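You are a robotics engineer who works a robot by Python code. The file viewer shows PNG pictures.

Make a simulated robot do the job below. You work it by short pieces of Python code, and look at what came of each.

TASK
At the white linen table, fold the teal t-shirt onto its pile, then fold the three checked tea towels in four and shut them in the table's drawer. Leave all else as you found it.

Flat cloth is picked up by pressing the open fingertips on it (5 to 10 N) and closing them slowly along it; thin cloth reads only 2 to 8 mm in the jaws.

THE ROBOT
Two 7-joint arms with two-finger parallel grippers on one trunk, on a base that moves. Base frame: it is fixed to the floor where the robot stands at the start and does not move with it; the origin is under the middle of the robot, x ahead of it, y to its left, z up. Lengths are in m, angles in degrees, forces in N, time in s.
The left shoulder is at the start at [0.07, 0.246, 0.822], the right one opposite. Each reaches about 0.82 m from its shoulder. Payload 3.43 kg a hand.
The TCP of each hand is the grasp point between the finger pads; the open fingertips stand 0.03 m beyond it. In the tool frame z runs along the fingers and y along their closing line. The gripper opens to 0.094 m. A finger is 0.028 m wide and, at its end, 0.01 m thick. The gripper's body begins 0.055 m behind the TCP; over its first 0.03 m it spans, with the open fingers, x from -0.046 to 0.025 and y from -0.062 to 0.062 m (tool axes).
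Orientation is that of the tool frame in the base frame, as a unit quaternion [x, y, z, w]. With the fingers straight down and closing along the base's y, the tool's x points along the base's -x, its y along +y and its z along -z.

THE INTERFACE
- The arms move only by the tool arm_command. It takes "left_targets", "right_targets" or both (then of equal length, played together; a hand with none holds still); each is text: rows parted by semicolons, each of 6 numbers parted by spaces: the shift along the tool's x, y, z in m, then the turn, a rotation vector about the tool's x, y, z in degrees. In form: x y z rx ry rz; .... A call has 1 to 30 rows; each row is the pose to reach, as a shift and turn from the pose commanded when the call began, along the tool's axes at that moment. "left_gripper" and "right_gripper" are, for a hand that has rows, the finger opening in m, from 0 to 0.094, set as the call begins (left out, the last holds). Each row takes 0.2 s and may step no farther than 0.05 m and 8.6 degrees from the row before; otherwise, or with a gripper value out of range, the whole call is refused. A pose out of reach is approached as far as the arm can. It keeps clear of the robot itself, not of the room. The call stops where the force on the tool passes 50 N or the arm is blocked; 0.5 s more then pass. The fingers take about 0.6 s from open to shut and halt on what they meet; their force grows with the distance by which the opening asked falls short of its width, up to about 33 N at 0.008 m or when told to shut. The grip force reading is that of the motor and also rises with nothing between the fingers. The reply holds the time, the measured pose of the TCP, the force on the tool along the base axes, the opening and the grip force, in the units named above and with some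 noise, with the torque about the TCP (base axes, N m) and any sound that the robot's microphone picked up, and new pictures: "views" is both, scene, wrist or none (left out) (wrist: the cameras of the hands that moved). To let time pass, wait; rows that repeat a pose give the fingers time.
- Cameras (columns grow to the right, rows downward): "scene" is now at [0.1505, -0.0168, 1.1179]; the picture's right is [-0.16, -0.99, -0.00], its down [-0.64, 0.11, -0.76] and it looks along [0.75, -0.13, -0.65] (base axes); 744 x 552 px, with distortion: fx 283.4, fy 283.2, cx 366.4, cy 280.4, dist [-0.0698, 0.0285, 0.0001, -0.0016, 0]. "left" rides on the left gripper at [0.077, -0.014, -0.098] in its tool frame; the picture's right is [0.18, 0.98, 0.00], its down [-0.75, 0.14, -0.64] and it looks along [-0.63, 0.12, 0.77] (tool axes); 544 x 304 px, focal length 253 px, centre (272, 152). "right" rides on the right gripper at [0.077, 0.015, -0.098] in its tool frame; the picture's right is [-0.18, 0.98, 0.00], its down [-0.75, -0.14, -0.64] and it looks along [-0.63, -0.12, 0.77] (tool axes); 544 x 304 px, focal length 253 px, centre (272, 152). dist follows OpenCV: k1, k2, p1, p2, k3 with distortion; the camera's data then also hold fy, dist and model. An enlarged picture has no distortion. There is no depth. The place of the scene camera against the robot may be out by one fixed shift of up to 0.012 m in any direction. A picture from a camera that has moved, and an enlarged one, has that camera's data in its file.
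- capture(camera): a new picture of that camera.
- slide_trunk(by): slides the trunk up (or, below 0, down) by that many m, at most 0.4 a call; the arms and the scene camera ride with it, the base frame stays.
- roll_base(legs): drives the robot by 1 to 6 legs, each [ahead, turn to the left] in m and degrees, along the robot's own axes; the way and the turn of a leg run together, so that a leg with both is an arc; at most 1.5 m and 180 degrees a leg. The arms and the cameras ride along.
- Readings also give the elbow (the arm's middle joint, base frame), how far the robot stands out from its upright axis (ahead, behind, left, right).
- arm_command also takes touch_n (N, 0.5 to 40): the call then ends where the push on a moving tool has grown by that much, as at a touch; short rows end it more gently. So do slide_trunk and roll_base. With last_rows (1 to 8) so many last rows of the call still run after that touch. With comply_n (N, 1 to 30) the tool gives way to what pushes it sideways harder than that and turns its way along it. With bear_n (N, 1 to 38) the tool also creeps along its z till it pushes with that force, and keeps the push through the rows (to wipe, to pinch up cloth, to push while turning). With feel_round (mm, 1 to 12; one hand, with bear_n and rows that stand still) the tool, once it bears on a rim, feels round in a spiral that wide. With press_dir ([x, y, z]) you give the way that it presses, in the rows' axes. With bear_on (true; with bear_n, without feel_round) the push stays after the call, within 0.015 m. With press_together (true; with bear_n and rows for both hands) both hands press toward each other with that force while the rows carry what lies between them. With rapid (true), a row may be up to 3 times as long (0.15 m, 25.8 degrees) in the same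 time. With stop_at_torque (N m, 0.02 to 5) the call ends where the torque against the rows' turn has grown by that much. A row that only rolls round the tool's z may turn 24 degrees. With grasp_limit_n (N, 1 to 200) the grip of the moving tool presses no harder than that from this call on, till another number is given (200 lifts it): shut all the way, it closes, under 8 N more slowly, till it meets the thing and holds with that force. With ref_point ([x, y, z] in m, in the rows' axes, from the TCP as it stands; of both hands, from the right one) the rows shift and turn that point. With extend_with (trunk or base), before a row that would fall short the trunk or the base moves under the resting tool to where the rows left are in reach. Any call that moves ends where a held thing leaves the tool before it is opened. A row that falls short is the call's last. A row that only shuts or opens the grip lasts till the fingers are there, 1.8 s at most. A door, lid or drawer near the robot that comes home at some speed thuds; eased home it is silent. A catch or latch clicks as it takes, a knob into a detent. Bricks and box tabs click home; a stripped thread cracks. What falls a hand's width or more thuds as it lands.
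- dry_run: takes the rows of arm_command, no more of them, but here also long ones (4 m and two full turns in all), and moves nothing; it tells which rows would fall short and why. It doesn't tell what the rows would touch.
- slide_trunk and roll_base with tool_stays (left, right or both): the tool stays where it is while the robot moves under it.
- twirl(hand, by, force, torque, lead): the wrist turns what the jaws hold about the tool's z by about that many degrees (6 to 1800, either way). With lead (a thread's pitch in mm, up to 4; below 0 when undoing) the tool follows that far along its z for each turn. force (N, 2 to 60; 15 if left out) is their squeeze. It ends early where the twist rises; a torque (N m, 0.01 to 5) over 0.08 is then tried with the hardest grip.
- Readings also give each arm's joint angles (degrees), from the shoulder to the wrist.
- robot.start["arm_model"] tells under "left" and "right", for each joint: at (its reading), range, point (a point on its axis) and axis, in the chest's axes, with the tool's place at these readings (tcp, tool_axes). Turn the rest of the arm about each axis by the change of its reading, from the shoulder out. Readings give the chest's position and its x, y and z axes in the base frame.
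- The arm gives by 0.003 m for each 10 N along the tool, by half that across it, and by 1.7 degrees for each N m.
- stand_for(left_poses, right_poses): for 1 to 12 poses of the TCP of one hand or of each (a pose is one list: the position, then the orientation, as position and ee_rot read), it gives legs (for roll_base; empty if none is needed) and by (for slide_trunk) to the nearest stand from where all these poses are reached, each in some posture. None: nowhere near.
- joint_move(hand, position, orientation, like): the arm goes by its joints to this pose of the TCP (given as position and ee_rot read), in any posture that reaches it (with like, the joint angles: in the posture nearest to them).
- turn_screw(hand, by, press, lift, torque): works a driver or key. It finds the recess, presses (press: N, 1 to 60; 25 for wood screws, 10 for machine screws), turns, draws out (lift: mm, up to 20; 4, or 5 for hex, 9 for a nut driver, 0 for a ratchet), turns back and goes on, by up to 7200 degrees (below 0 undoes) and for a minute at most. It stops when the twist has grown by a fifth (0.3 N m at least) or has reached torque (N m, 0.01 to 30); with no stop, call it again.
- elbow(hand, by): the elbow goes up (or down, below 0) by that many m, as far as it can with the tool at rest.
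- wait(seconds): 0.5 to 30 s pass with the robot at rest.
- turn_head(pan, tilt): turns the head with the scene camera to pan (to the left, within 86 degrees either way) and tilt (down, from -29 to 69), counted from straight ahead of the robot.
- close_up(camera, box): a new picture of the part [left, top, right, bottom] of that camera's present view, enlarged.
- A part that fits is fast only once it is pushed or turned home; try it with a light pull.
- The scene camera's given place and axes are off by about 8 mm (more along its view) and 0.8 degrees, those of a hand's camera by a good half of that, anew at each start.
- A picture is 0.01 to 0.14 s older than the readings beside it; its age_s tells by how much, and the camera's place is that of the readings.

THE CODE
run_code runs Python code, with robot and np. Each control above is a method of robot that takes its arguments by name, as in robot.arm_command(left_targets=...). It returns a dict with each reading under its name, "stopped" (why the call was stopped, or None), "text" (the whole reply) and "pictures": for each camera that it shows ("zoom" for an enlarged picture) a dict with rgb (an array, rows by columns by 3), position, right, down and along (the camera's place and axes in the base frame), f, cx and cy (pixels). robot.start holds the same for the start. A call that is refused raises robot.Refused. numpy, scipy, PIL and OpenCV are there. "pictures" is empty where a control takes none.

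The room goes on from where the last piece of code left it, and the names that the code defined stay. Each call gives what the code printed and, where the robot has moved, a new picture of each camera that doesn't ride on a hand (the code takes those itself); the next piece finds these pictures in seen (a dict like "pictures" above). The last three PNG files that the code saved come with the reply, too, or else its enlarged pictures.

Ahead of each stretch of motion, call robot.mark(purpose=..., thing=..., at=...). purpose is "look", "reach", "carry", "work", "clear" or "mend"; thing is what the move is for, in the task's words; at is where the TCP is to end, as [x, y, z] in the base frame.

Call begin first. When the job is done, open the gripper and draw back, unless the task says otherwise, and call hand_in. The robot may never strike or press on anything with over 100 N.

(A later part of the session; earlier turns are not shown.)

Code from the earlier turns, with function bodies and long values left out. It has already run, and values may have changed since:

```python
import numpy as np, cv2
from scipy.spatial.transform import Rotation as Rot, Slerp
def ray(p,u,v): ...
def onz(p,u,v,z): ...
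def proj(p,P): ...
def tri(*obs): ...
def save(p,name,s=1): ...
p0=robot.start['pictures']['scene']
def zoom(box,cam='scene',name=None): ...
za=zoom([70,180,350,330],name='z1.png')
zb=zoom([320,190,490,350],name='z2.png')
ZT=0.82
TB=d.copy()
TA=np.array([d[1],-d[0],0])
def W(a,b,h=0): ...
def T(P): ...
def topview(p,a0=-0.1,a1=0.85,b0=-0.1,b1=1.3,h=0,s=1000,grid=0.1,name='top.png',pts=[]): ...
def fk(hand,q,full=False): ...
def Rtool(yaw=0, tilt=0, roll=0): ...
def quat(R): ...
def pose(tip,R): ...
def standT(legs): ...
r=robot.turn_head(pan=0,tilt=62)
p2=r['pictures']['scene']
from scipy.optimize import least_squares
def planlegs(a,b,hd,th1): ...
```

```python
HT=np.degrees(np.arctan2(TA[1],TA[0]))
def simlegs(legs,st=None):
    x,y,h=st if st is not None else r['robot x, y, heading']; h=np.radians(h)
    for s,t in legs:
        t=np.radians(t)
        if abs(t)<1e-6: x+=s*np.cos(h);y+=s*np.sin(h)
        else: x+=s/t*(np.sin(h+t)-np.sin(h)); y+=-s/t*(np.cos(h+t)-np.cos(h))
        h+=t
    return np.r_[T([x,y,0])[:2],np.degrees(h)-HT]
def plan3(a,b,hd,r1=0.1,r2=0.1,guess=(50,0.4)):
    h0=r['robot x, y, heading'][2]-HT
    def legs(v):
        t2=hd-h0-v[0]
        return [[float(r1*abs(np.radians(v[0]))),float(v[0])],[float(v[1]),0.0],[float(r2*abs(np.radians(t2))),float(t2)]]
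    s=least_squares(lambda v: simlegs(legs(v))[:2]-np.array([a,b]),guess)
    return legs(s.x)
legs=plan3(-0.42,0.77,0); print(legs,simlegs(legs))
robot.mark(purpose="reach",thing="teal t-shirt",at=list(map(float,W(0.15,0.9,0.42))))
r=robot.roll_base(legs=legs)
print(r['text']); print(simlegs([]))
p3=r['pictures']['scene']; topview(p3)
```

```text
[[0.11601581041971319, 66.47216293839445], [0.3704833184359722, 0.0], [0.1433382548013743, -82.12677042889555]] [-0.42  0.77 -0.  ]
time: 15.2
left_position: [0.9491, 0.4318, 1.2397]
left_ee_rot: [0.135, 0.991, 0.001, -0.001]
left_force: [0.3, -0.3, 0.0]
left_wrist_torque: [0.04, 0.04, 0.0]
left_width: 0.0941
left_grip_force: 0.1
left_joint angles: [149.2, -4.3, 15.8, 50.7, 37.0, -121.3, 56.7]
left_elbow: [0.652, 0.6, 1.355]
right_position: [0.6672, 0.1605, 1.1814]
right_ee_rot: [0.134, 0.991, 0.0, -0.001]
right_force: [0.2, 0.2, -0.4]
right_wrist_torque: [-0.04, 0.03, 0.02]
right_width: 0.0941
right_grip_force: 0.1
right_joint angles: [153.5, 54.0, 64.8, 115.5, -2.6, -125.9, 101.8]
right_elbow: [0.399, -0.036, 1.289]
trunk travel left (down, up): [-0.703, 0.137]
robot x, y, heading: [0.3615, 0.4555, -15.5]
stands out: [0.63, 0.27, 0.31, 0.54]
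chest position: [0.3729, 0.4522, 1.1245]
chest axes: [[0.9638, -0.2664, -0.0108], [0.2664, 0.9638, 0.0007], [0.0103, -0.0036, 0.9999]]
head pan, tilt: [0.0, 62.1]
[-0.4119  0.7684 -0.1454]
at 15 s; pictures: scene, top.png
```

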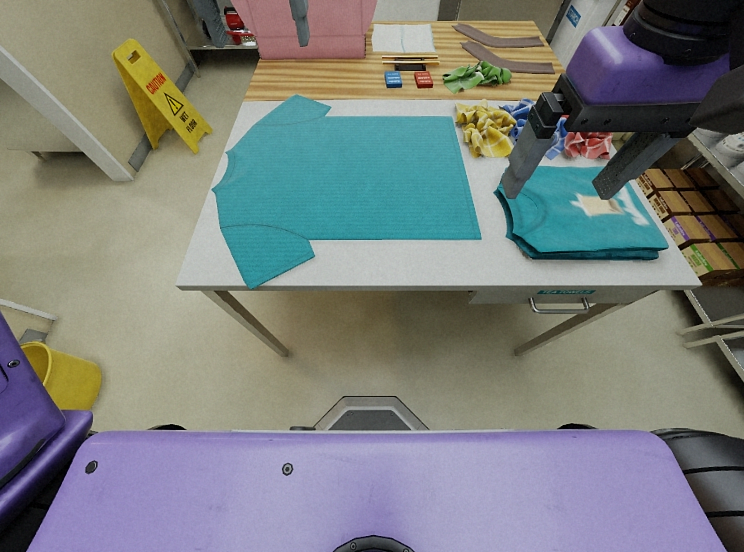

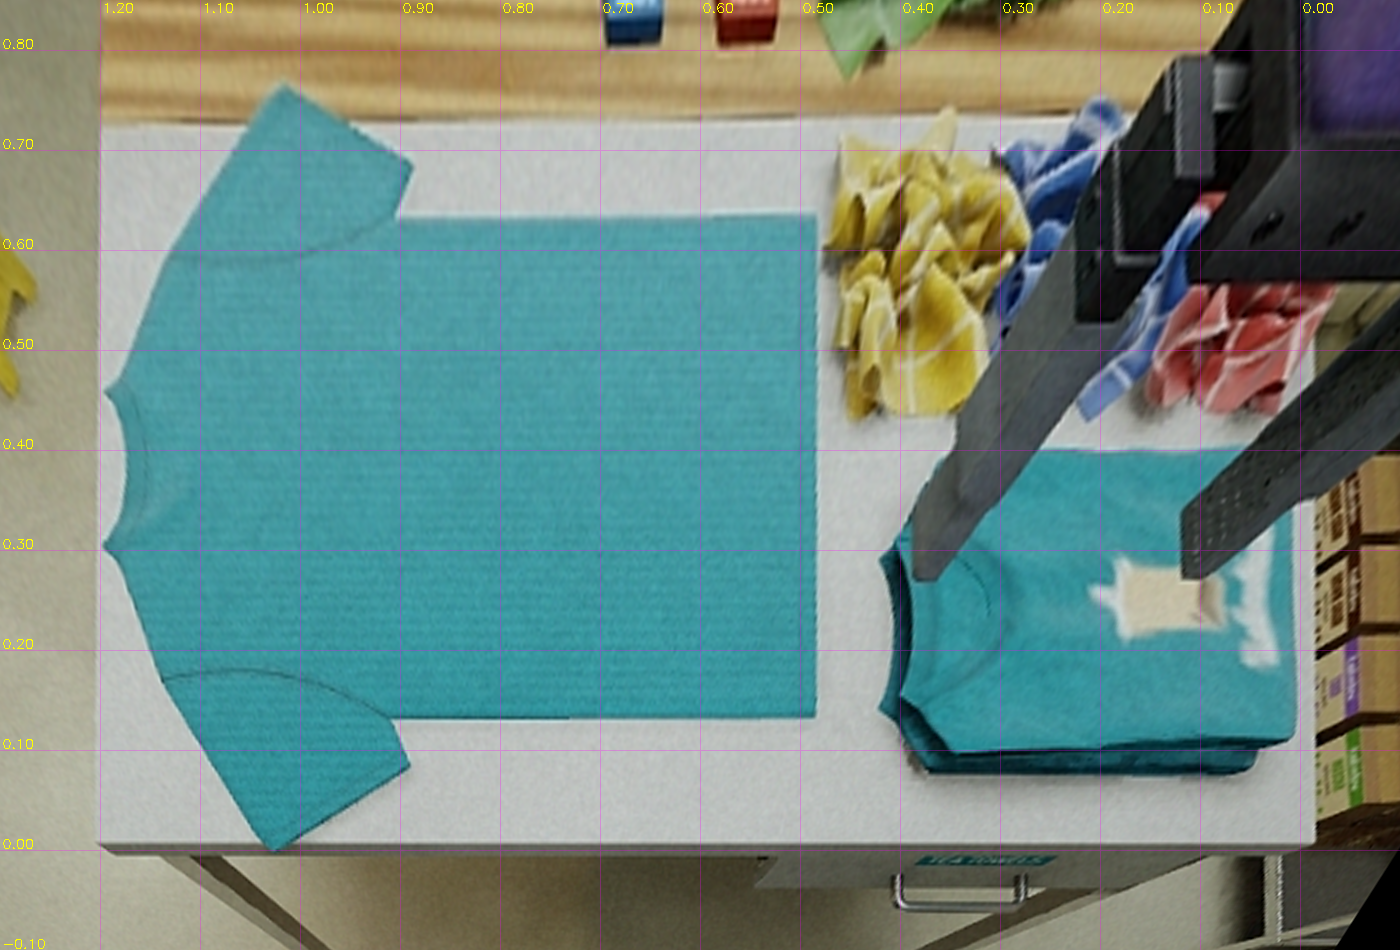

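```python
from scipy.interpolate import CubicSpline, PchipInterpolator
p3=robot.capture(camera='scene')['pictures']['scene']
print(p3['position'],p3['along'])
zd=zoom([160,80,500,300],name='z1.png')
print(tri((za,647,378),(p3,481.3,239.3)), tri((za,718,183),(p3,453,116.3)), tri((za,152,423),(p3,250,289.5)), tri((zb,634,514),(p3,701,285.5)), tri((za,22,410),(p3,177,285.5)))
def cur(hand):
    R=Rot.from_quat(r[hand+'_ee_rot']).as_matrix(); return np.array(r[hand+'_position'],float),R
def tip(hand):
    P,R=cur(hand); return P+0.03*R[:,2]
def st():
    for h in ('left','right'):
        P,R=cur(h); print(h,'tip',T(tip(h)),'zdir',np.array([R[:,2]@TA,R[:,2]@TB,R[2,2]]).round(2),'w',r[h+'_width'],'gf',r[h+'_grip_force'],'F',r[h+'_force'],'q',r[h+'_joint angles'],'elb',T(r[h+'_elbow']).round(2))
    print('t',r['time'],'stopped',r['stopped'],'base',simlegs([]),'chest z',r['chest position'][2])
def build(paths,step=0.045,rstep=7.8,ease=True,nmin=1,smooth=True):
    # paths: hand -> list of (fingertip world position, R); keyframes are synchronous between hands
    hands=list(paths); K=len(paths[hands[0]])
    keys={h:[(tip(h),cur(h)[1])]+[(np.array(p,float),R) for p,R in paths[h]] for h in hands}
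    seg=np.zeros(K)
    for h in hands:
        k=keys[h]
        for i in range(K):
            seg[i]=max(seg[i],np.linalg.norm(k[i+1][0]-k[i][0])/step,np.degrees(Rot.from_matrix(k[i+1][1]@k[i][1].T).magnitude())/rstep,1e-3)
    t=np.r_[0,np.cumsum(seg)]
    tt=np.linspace(0,t[-1],600); D={}; ds=np.zeros(599)
    for h in hands:
        Pk=np.array([k[0] for k in keys[h]]); Q=np.array([T(p) for p in Pk])
        Qs=PchipInterpolator(t,Q)(tt) if smooth else np.stack([np.interp(tt,t,Q[:,i]) for i in range(3)],1)
        P=np.array([W(*q) for q in Qs])
        Rs=Slerp(t,Rot.from_matrix([k[1] for k in keys[h]]))(tt)
        C=P-0.03*Rs.as_matrix()[:,:,2]; D[h]=(C,Rs)
        ds=np.maximum(ds,np.maximum(np.linalg.norm(np.diff(C,axis=0),axis=1)/step,np.degrees((Rs[1:]*Rs[:-1].inv()).magnitude())/rstep))
    S=np.r_[0,np.cumsum(ds+1e-9)]; L=S[-1]
    if ease and L>1.5:
        n=max(int(np.ceil(L+1.0)),nmin); w=np.ones(n); w[0]=0.6; w[-1]=0.4
    else:
        n=max(int(np.ceil(L)),nmin); w=np.ones(n)
    s=np.cumsum(w)/w.sum()*L
    ti=np.clip(np.interp(s,S,tt),0,tt[-1]); out={}
    for h in hands:
        C,Rs=D[h]
        out[h]=list(zip(np.stack([np.interp(ti,tt,C[:,i]) for i in range(3)],1),Slerp(tt,Rs)(ti).as_matrix()))
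    return out
def rowtext(h,poses):
    P0,R0=cur(h)
    return '; '.join(' '.join('%.5f'%v for v in np.r_[R0.T@(P-P0),np.degrees(Rot.from_matrix(R0.T@R).as_rotvec())]) for P,R in poses)
def go(left=None,right=None,lg=None,rg=None,dry=False,step=0.045,rstep=7.8,ease=True,nmin=1,smooth=True,hold=0,**kw):
    global r
    paths={h:v for h,v in (('left',left),('right',right)) if v is not None}
    o=build(paths,step,rstep,ease,nmin,smooth)
    for h in o: o[h]=o[h]+[o[h][-1]]*hold
    n=len(next(iter(o.values())))
    if dry:
        idx=sorted(set(np.linspace(0,n-1,min(n,30)).round().astype(int)))
        d=robot.dry_run(**{h+'_targets':rowtext(h,[o[h][i] for i in idx]) for h in o}); print(n,'rows:',d['text']); return d
    nch=int(np.ceil(n/30)); bounds=np.linspace(0,n,nch+1).round().astype(int)
    for c in range(nch):
        a={h+'_targets':rowtext(h,o[h][bounds[c]:bounds[c+1]]) for h in o}
        if c==0:
            if lg is not None: a['left_gripper']=lg
            if rg is not None: a['right_gripper']=rg
        r=robot.arm_command(**a,**kw)
        if r['stopped']: print('STOPPED',r['stopped']); break
    for h in o:
        e=np.linalg.norm(cur(h)[0]-o[h][-1][0])
        if e>0.005 and 'touch_n' not in kw and 'bear_n' not in kw: print(h,'short by',round(e,4))
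    return r
def still(hands,n=2,lg=None,rg=None,**kw):
    global r
    a={h+'_targets':'; '.join(['0 0 0 0 0 0']*n) for h in hands}
    if lg is not None: a['left_gripper']=lg
    if rg is not None: a['right_gripper']=rg
    r=robot.arm_command(**a,**kw); return r
def mark(purpose,thing,P): robot.mark(purpose=purpose,thing=thing,at=[float(v) for v in P])
def extra():
    ks=('time','left_','right_','trunk travel','robot x','stands out','chest ','head pan')
    print('\n'.join(l for l in r['text'].split('\n') if not l.startswith(ks)))
st()
R0=Rtool()
go(left=[(W(0.05,1.01,0.10),R0),(W(0.048,1.012,0.03),R0)],right=[(W(0.15,0.53,0.12),R0),(W(0.15,0.53,0.03),R0)],dry=True)
go(left=[(W(0.048,1.012,0.01),R0),(W(-0.14,1.012,0.04),R0),(W(0.05,1.012,0.17),R0),(W(0.23,1.012,0.03),R0)],right=[(W(0.15,0.53,0.01),R0),(W(-0.04,0.53,0.03),R0),(W(0.05,0.53,0.09),R0),(W(0.14,0.53,0.03),R0)],dry=True)
```

```text
[0.4958 0.4181 1.385 ] [ 0.4423 -0.1213 -0.8886]
(array([0.8073, 0.0421, 0.8225]), [np.float64(0.002829720882175845), np.float64(0.0028297208821759377)]) (array([ 1.2727, -0.0877,  0.8291]), [np.float64(0.004506256206771073), np.float64(0.004506256206770733)]) (array([0.825 , 0.5974, 0.8186]), [np.float64(0.0001391524361846538), np.float64(0.00013915243618437418)]) (array([ 0.5545, -0.3933,  0.8259]), [np.float64(0.0029648699196179983), np.float64(0.002964869919617849)]) (array([0.8857, 0.7677, 0.8085]), [np.float64(0.001393249509629286), np.float64(0.0013932495096295075)])
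left tip [0.1609 0.9012 0.3897] zdir [-0.  0. -1.] w 0.0941 gf 0.1 F [0.3, -0.3, 0.0] q [149.2, -4.3, 15.8, 50.7, 37.0, -121.3, 56.7] elb [-0.17  0.98  0.54]
right tip [-0.0391  0.5648  0.3314] zdir [-0. -0. -1.] w 0.0941 gf 0.1 F [0.2, 0.2, -0.4] q [153.5, 54.0, 64.8, 115.5, -2.6, -125.9, 101.8] elb [-0.25  0.3   0.47]
t 15.2 stopped None base [-0.4119  0.7684 -0.1454] chest z 1.1245
11 rows: every row is in reach
26 rows: left hand would fall short: row 14, 15, 16 (row 14: joint 4 at its end (1 is at the shoulder); short by 0.016 m and 0.0 degrees; another posture of the arm reaches the last pose; with extend_with the robot looks for a place from which the rows are in reach)
at 15 s; pictures: scene, z1.png
```

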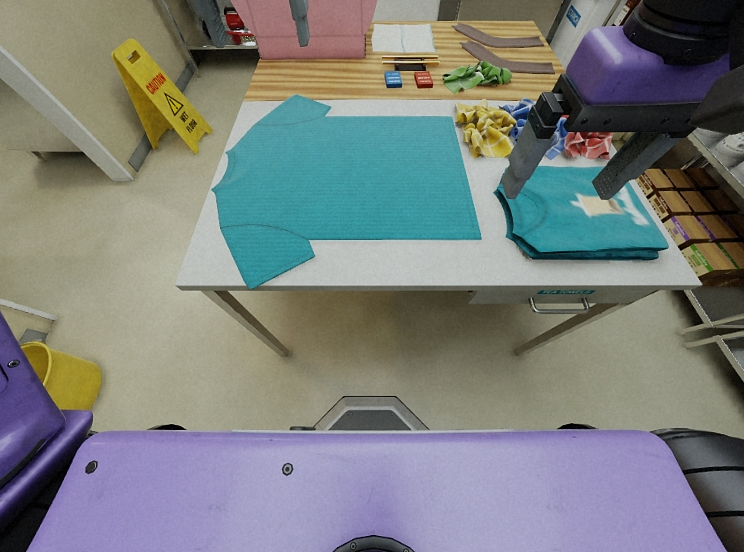

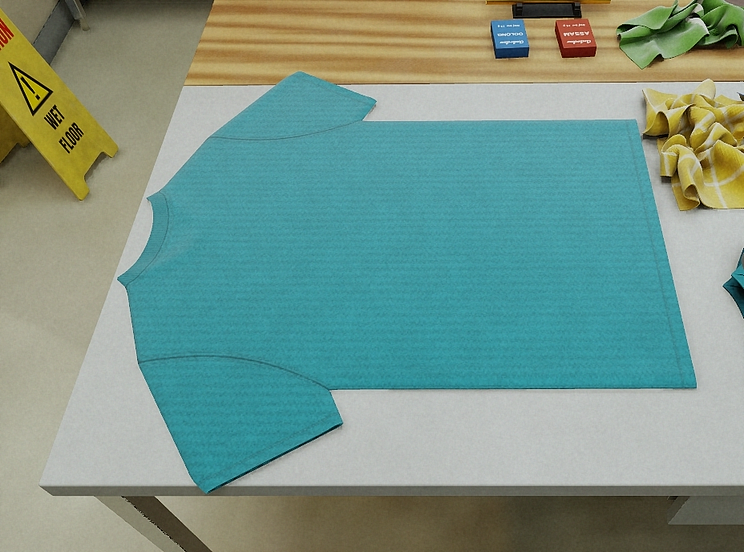

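```python
mark("reach","teal t-shirt",W(0.048,1.012,0.03))
go(left=[(W(0.06,1.005,0.12),R0),(W(0.048,1.012,0.03),R0)],right=[(W(0.135,0.535,0.12),R0),(W(0.152,0.53,0.03),R0)],lg=0.048,rg=0.048,views='both')
st(); extra()
def wr(s=1.4,name='w.png',pics=None):
    ims=[]
    for h in ('left','right'):
        p=(pics or {}).get(h) or robot.capture(camera=h)['pictures'][h]
        globals()['p'+h[0]]=p
        ims.append(p['rgb'][::-1,::-1])
    save(np.concatenate(ims,0),name,s)
wr(1.8,pics=r['pictures'])
p4=r['pictures']['scene']; topview(p4,pts=[T(tip('left')),T(tip('right'))])
```

```text
left tip [0.0476 1.0123 0.0286] zdir [ 0.  0. -1.] w 0.0477 gf 0.0 F [0.5, 0.0, 0.0] q [146.2, 4.4, 2.5, 116.6, -1.9, -34.0, 17.6] elb [-0.16  1.04  0.53]
right tip [0.1514 0.5298 0.0301] zdir [-0. -0. -1.] w 0.0481 gf 0.1 F [-0.1, -0.3, 0.1] q [103.9, 44.4, 63.4, 89.7, -54.6, -87.0, 66.9] elb [-0.12  0.34  0.34]
t 18.6 stopped None base [-0.4119  0.7684 -0.1454] chest z 1.1246
left joints allow a turn about the tool's z of: [250.0, -110.0]
right joints allow a turn about the tool's z of: [170.0, -250.0]
at 19 s; pictures: scene, w.png, top.png
```

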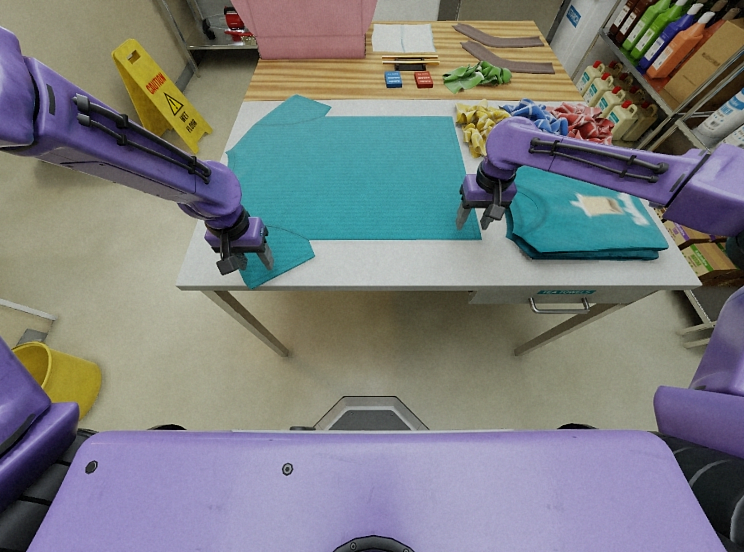

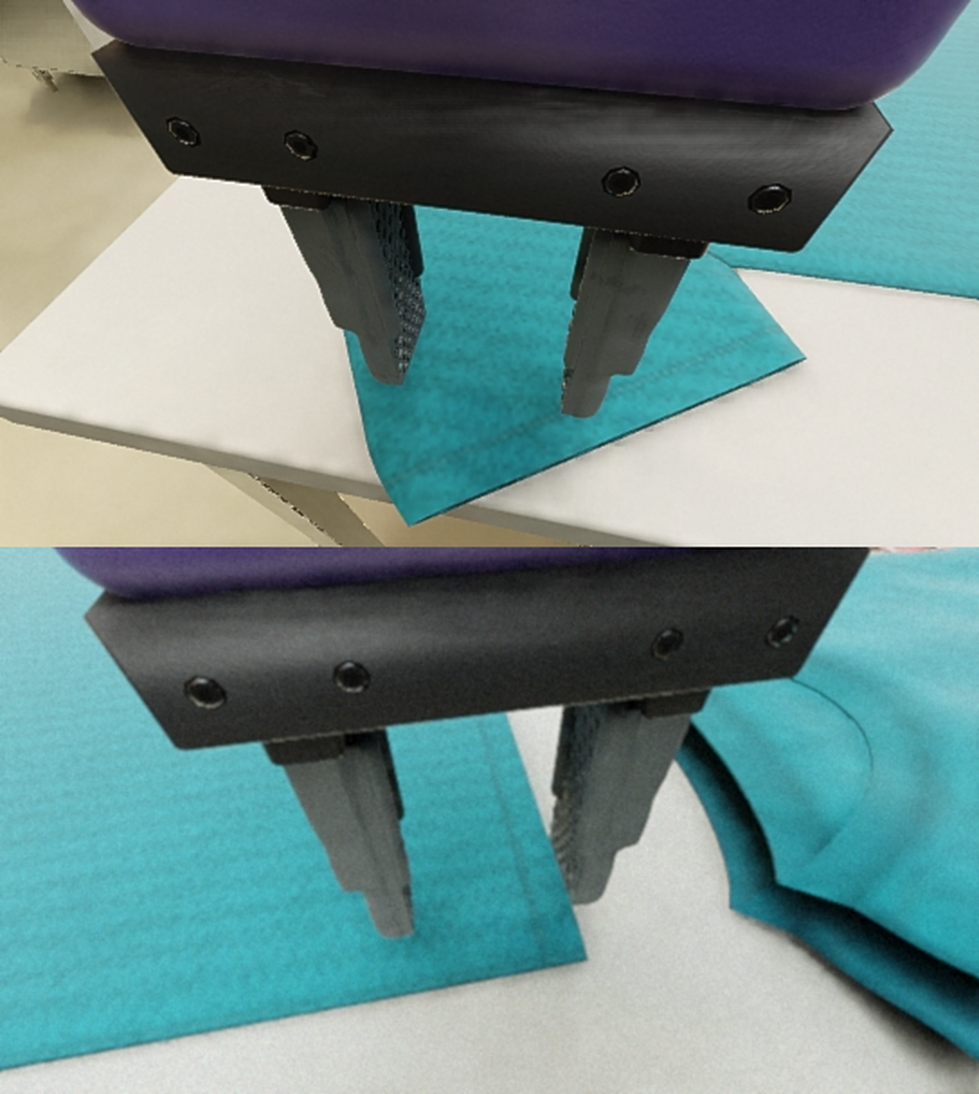

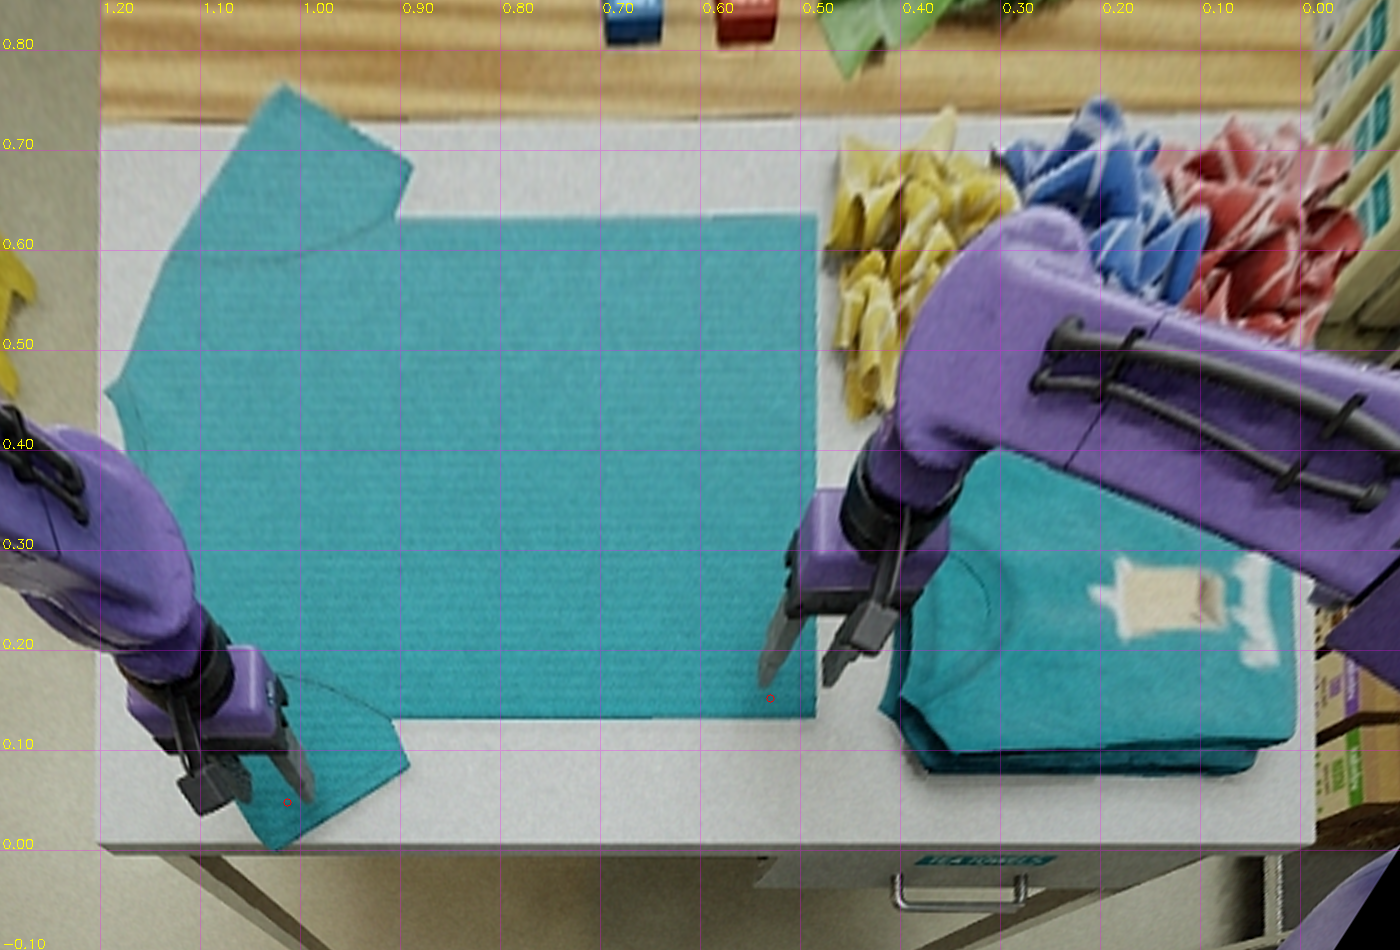

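```python
def wp(X,Y,s=1.8):
    if Y<304*s: return (pl,543.5-X/s,303.5-Y/s)
    return (pr,543.5-X/s,303.5-(Y/s-304))
for nm,XY,sc in [('hem',(587,961),(zd,697,387.5)),('slvtip',(411,526),(zd,206,493)),('slv2',(806,359),(zd,343,424))]:
    X,e=tri(wp(*XY),sc); print(nm,T(X),e,T(onz(*wp(*XY),ZT+0.003)),T(onz(*sc,ZT+0.003)))
for h,p in (('left',pl),('right',pr)):
    P,R=cur(h); w=r[h+'_width']/2
    print(h,(np.array([543.5,303.5])-proj(p,[P+R@[0.014,w,0.03],P+R@[0.014,-w,0.03],P+R@[-0.014,w,0.03],P+R@[-0.014,-w,0.03]]))*1.8+[0,0 if h=='left' else 547])
```

```text
hem [0.1253 0.4959 0.0122] [np.float64(0.006465358037511805), np.float64(0.006465358037511785)] [0.1319 0.4989 0.003 ] [0.129  0.4855 0.003 ]
slvtip [-0.0043  1.0253  0.0015] [np.float64(0.0010300222250734985), np.float64(0.0010300222250730151)] [-0.0052  1.0258  0.003 ] [-0.0043  1.0238  0.003 ]
slv2 [ 0.0838  0.8892 -0.0053] [np.float64(0.0013778872875115338), np.float64(0.0013778872875115369)] [0.0764 0.8951 0.003 ] [0.0803 0.8876 0.003 ]
left [[404.4713 364.5372]
 [556.718  390.6384]
 [428.3717 294.4843]
 [564.1181 315.0502]]
right [[421.3958 940.031 ]
 [574.6339 913.4926]
 [413.9043 864.2966]
 [550.5549 843.3362]]
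at 19 s; pictures: none, as the robot has not moved
```

```python
def tipcorners(h):
    P,R=cur(h); w=r[h+'_width']/2
    return np.array([P+R@[sx*0.014,sy*w,0.03] for sx in (1,-1) for sy in (1,-1)])
def zoomat(P,half=40,cam='scene',p=None):
    p=p or robot.capture(camera=cam)['pictures'][cam]
    u,v=proj(p,P)[0]; H,Wd=p['rgb'].shape[:2]
    hw=half*Wd/H
    u=np.clip(u,hw,Wd-hw); v=np.clip(v,half,H-half)
    return zoom([u-hw,v-half,u+hw,v+half],cam)
def draw(p,Ps,col=(255,0,0),rad=3):
    im=np.ascontiguousarray(p['rgb'].copy())
    for u,v in proj(p,Ps): cv2.circle(im,(int(round(u)),int(round(v))),rad,col,1)
    return im
zl=zoomat(tip('left'),35); zr=zoomat(tip('right'),35)
print({k:v for k,v in zl.items() if k!='rgb'})
save(draw(zl,tipcorners('left')),'z1.png');save(draw(zr,tipcorners('right')),'z2.png')
print(proj(zl,tipcorners('left')),proj(zr,tipcorners('right')))
```

```text
{'position': array([0.4961, 0.4184, 1.3851]), 'right': array([-0.2657, -0.964 , -0.0005]), 'down': array([-0.8567,  0.2364, -0.4585]), 'along': array([ 0.4421, -0.1214, -0.8887]), 'f': 2177.4, 'cx': 1232.0, 'cy': 412.2, 'age_s': 0.051}
[[286.5056 321.8172]
 [454.9309 321.9582]
 [305.6261 237.4494]
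 [470.6408 237.5995]] [[299.4351 318.7787]
 [454.4733 318.6822]
 [286.2662 247.5079]
 [438.349  247.4102]]
at 19 s; pictures: z1.png, z2.png
```

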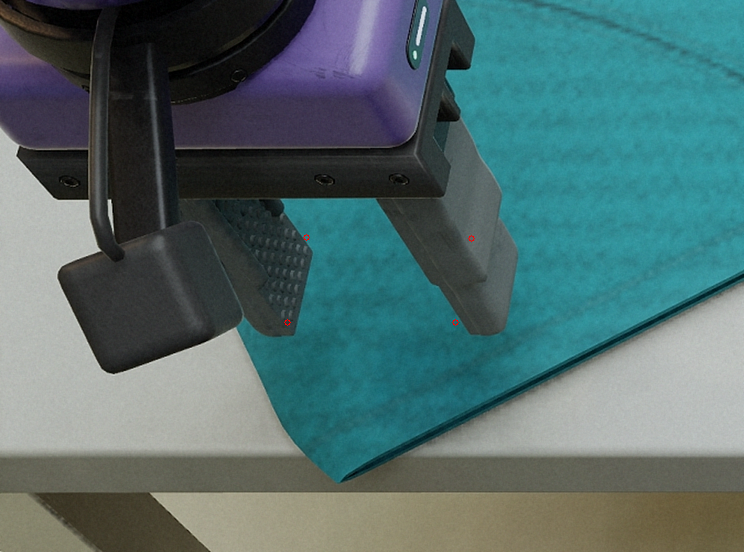

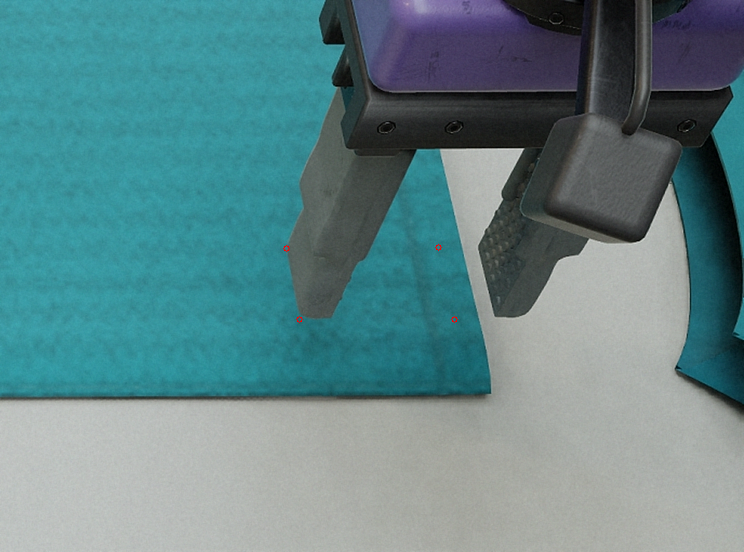

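```python
CAL=[]
tl=tipcorners('left'); tr=tipcorners('right')
CAL+= [(zl,tl[0],(293,336)),(zl,tl[1],(470,335)),(zl,tl[2],(313,252)),(zr,tr[0],(332,319)),(zr,tr[1],(495,316)),(zr,tr[3],(479,248))]
mark("reach","teal t-shirt",W(0.05,1.012,0.03))
go(left=[(W(0.05,1.012,0.009),R0)],right=[(W(0.149,0.533,0.009),R0)],nmin=2,hold=4,bear_n=7)
st(); extra(); wr()
```

```text
left tip [0.0499 1.0122 0.0019] zdir [ 0. -0. -1.] w 0.0477 gf 0.2 F [0.4, 0.7, 7.4] q [141.1, 4.3, 2.4, 114.5, -2.8, -30.5, 16.6] elb [-0.14  1.04  0.51]
right tip [0.1488 0.5334 0.0013] zdir [ 0.01 -0.   -1.  ] w 0.0481 gf 0.0 F [1.5, -1.6, 7.4] q [101.5, 43.4, 61.7, 89.7, -58.5, -81.9, 66.3] elb [-0.12  0.34  0.34]
t 19.9 stopped None base [-0.4119  0.7684 -0.0454] chest z 1.1249
left joints allow a turn about the tool's z of: [240.0, -120.0]
right joints allow a turn about the tool's z of: [180.0, -240.0]
at 20 s; pictures: scene, w.png
```

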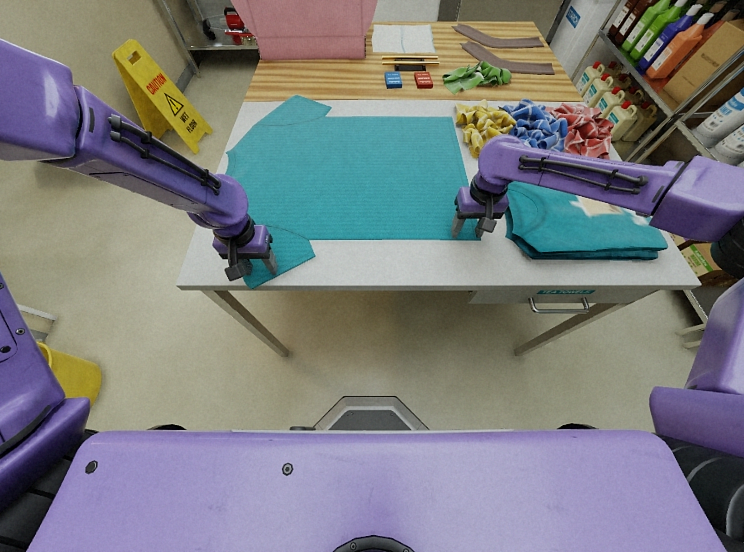

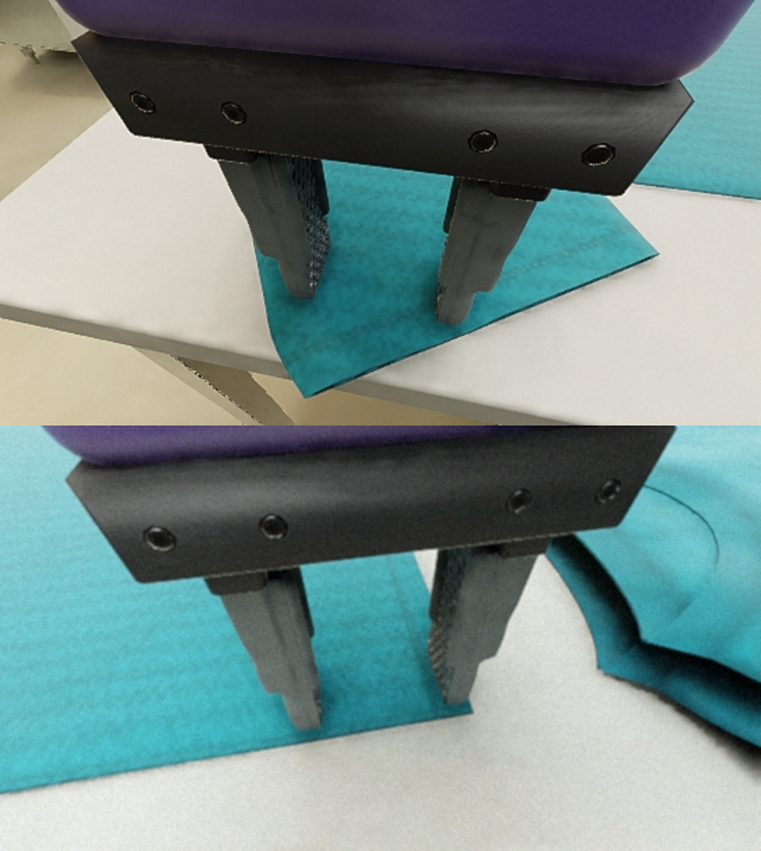

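```python
mark("work","teal t-shirt",tip('left')+[0,0,0.03])
still(['left','right'],n=6,lg=0,rg=0,bear_n=7,grasp_limit_n=30)
st(); extra(); wr()
zl=zoomat(tip('left'),35); zr=zoomat(tip('right'),35)
save(np.concatenate([zl['rgb'],zr['rgb']],1),'z1.png')
```

```text
left tip [0.0503 1.0116 0.0019] zdir [ 0.   -0.01 -1.  ] w 0.0042 gf 33.0 F [-0.2, -1.0, 7.4] q [141.1, 4.4, 2.5, 114.5, -2.8, -30.4, 16.5] elb [-0.14  1.04  0.51]
right tip [0.1487 0.5334 0.0014] zdir [ 0.01 -0.   -1.  ] w 0.0036 gf 32.8 F [1.1, -0.1, 7.0] q [101.8, 43.3, 61.5, 89.6, -58.1, -81.8, 66.1] elb [-0.12  0.34  0.34]
t 22.7 stopped None base [-0.4119  0.7684 -0.0454] chest z 1.1247
left joints allow a turn about the tool's z of: [240.0, -120.0]
right joints allow a turn about the tool's z of: [180.0, -240.0]
at 23 s; pictures: scene, w.png, z1.png
```

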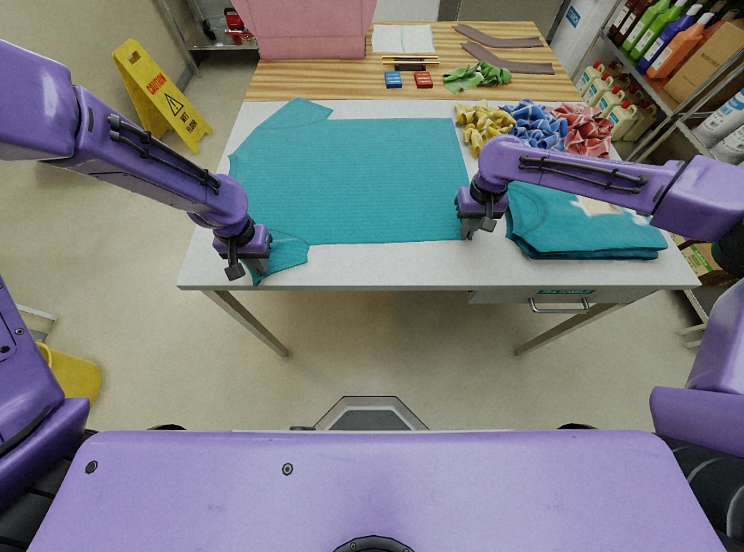

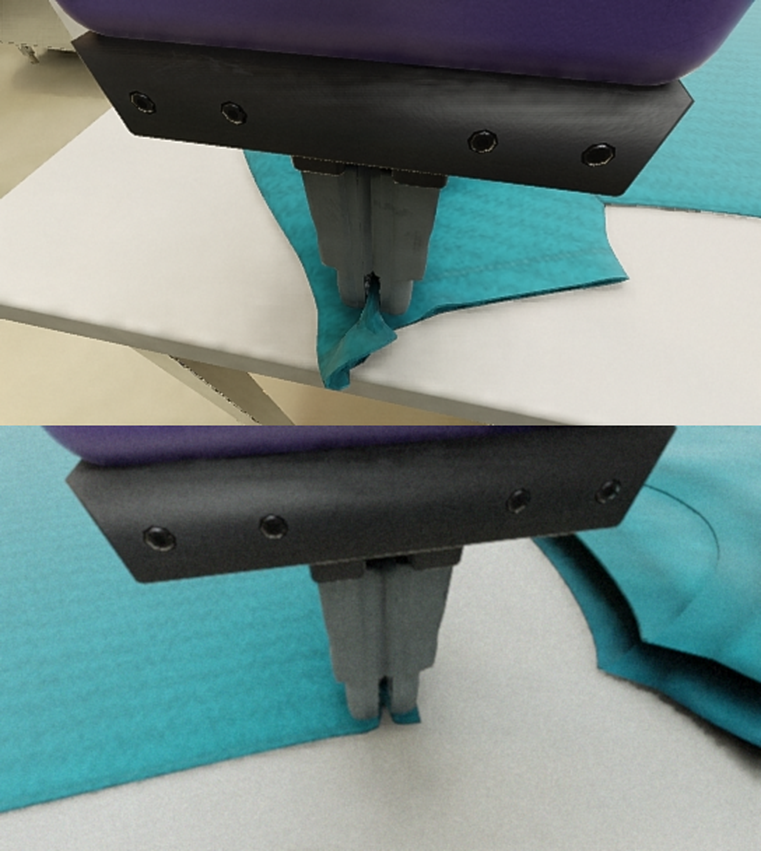

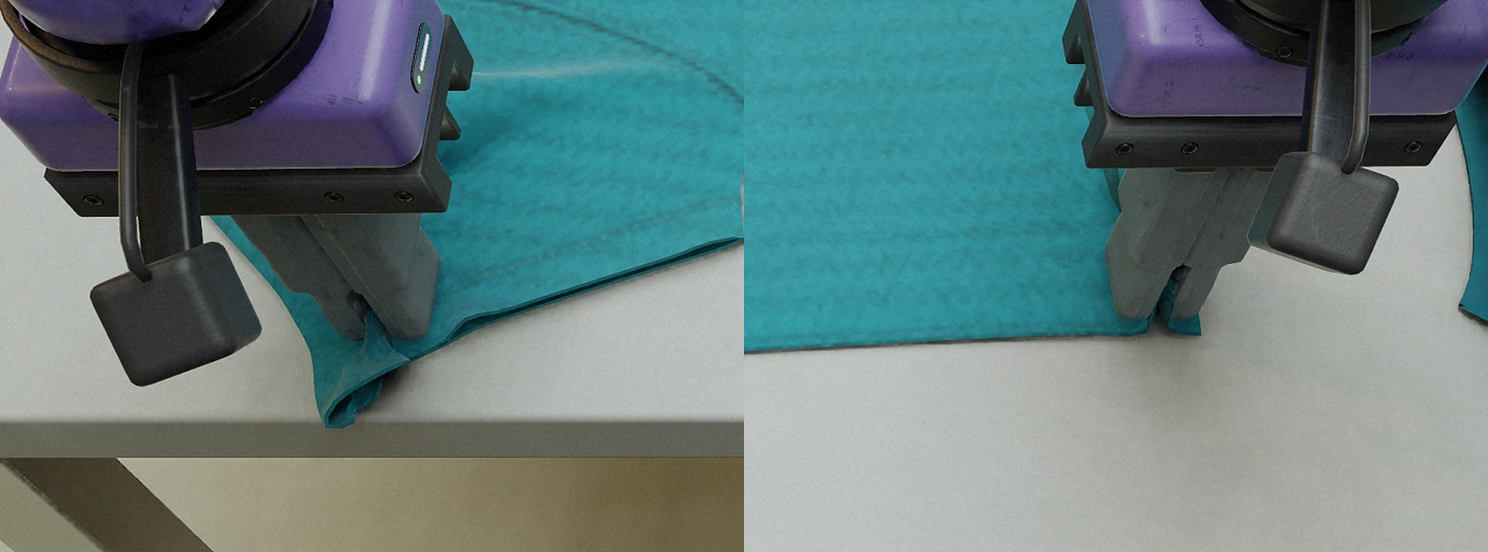

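```python
Lp=[(W(0.035,0.998,0.02),R0),(W(-0.135,0.995,0.03),Rtool(0,-10))]
Rp=[(W(0.134,0.547,0.016),R0),(W(-0.036,0.551,0.022),Rtool(0,-5))]
d=go(left=Lp,right=Rp,dry=True)
if 'every row' in d['text']:
    mark("carry","teal t-shirt",W(-0.135,0.995,0.06))
    go(left=Lp,right=Rp,step=0.025)
    st(); extra()
    p5=robot.capture(camera='scene')['pictures']['scene']; topview(p5,a0=-0.25,a1=0.75)
```

```text
6 rows: every row is in reach
left tip [-0.1335  0.9954  0.0276] zdir [-0.18  0.01 -0.98] w 0.0042 gf 33.0 F [0.7, -0.1, -0.1] q [159.3, 2.0, 5.0, 145.9, -1.2, -27.1, 19.1] elb [-0.21  1.02  0.56]
right tip [-0.0359  0.551   0.02  ] zdir [-0.09  0.   -1.  ] w 0.0036 gf 32.7 F [0.2, 0.0, -0.4] q [114.0, 61.8, 53.2, 129.7, -61.7, -86.6, 88.4] elb [-0.19  0.28  0.35]
t 25.3 stopped None base [-0.4119  0.7684 -0.1454] chest z 1.1244
left joints allow a turn about the tool's z of: [260.0, -110.0]
right joints allow a turn about the tool's z of: [180.0, -270.0]
at 25 s; pictures: scene, top.png
```

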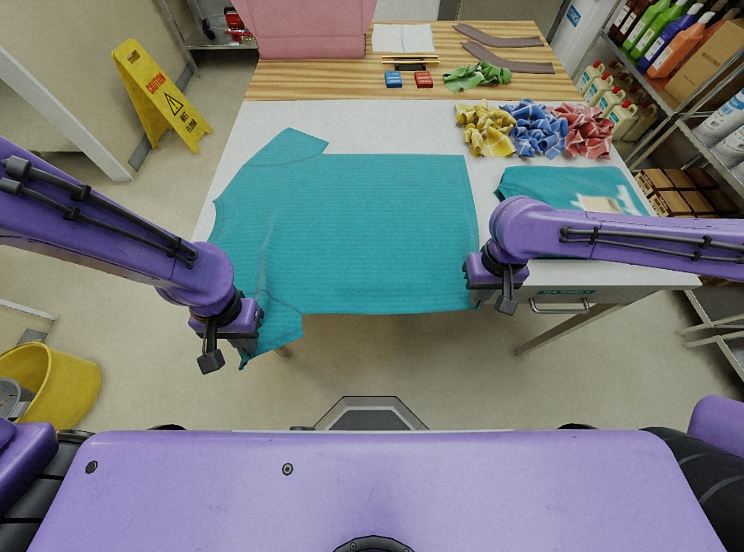

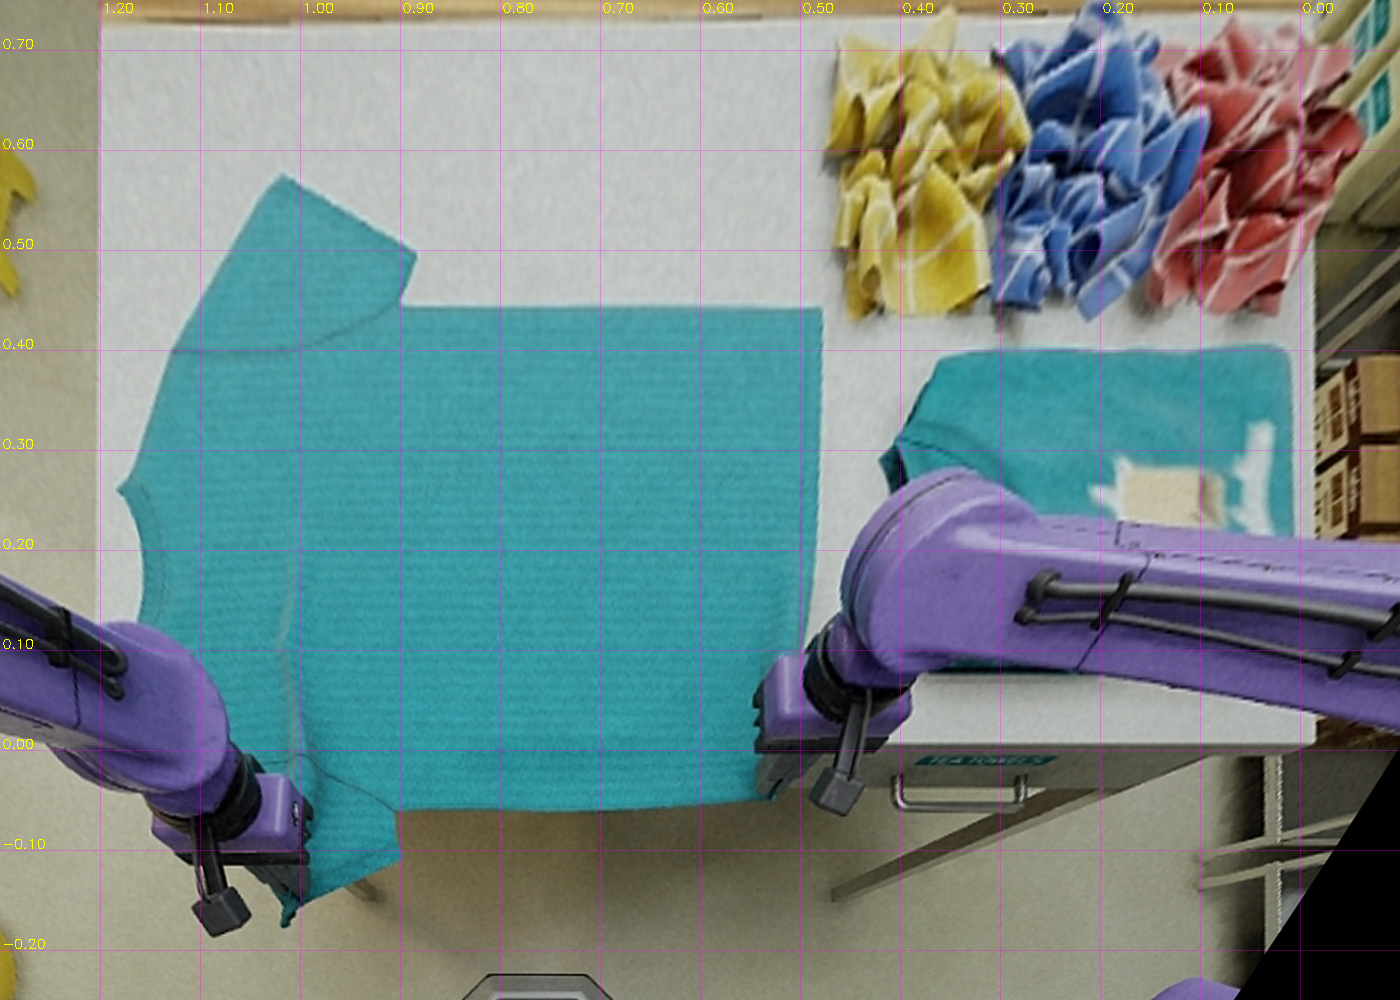

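```python
af=0.05
def arc(af,rad0,rad1,b0,b1,t0,t1,hend,angs=(35,65,95,125,155),k=0.95,sgn=1,yaw=0):
    out=[]
    for g in angs:
        f=g/180; rad=rad0+(rad1-rad0)*f
        out.append((W(af-sgn*rad*np.cos(np.radians(g)),b0+(b1-b0)*f,max(hend,k*rad*np.sin(np.radians(g))+0.004)),Rtool(yaw,t0+(t1-t0)*f)))
    out.append((W(af+sgn*rad1,b1,hend),Rtool(yaw,t1)))
    return out
Lp=arc(af,0.182,0.160,0.995,0.997,-10,-11,0.022)
Rp=arc(af,0.086,0.062,0.551,0.549,-5,-35,0.026)
d=go(left=Lp,right=Rp,dry=True)
if 'every row' in d['text']:
    mark("work","teal t-shirt",Lp[-1][0]+[0,0,0.03])
    go(left=Lp,right=Rp,step=0.035)
    st(); extra()
    p5=robot.capture(camera='scene')['pictures']['scene']; topview(p5,a0=-0.1,a1=0.65); wr()
    zoom([180,130,520,310],name='z1.png')
```

```text
12 rows: every row is in reach
left tip [0.2081 0.9966 0.0227] zdir [-0.2  -0.   -0.98] w 0.0042 gf 33.4 F [-0.5, -0.5, 0.4] q [112.1, 4.7, 12.2, 53.2, 11.0, -84.2, 31.7] elb [-0.06  1.03  0.38]
right tip [0.1119 0.5496 0.0244] zdir [-0.58 -0.   -0.81] w 0.0036 gf 33.0 F [-0.5, 0.0, 0.7] q [97.2, 22.5, 55.4, 56.0, -7.0, -124.5, 68.7] elb [-0.07  0.43  0.32]
t 29.4 stopped None base [-0.4119  0.7684 -0.1454] chest z 1.1243
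left joints allow a turn about the tool's z of: [230.0, -150.0]
right joints allow a turn about the tool's z of: [130.0, -270.0]
at 30 s; pictures: scene, top.png, w.png, z1.png
```

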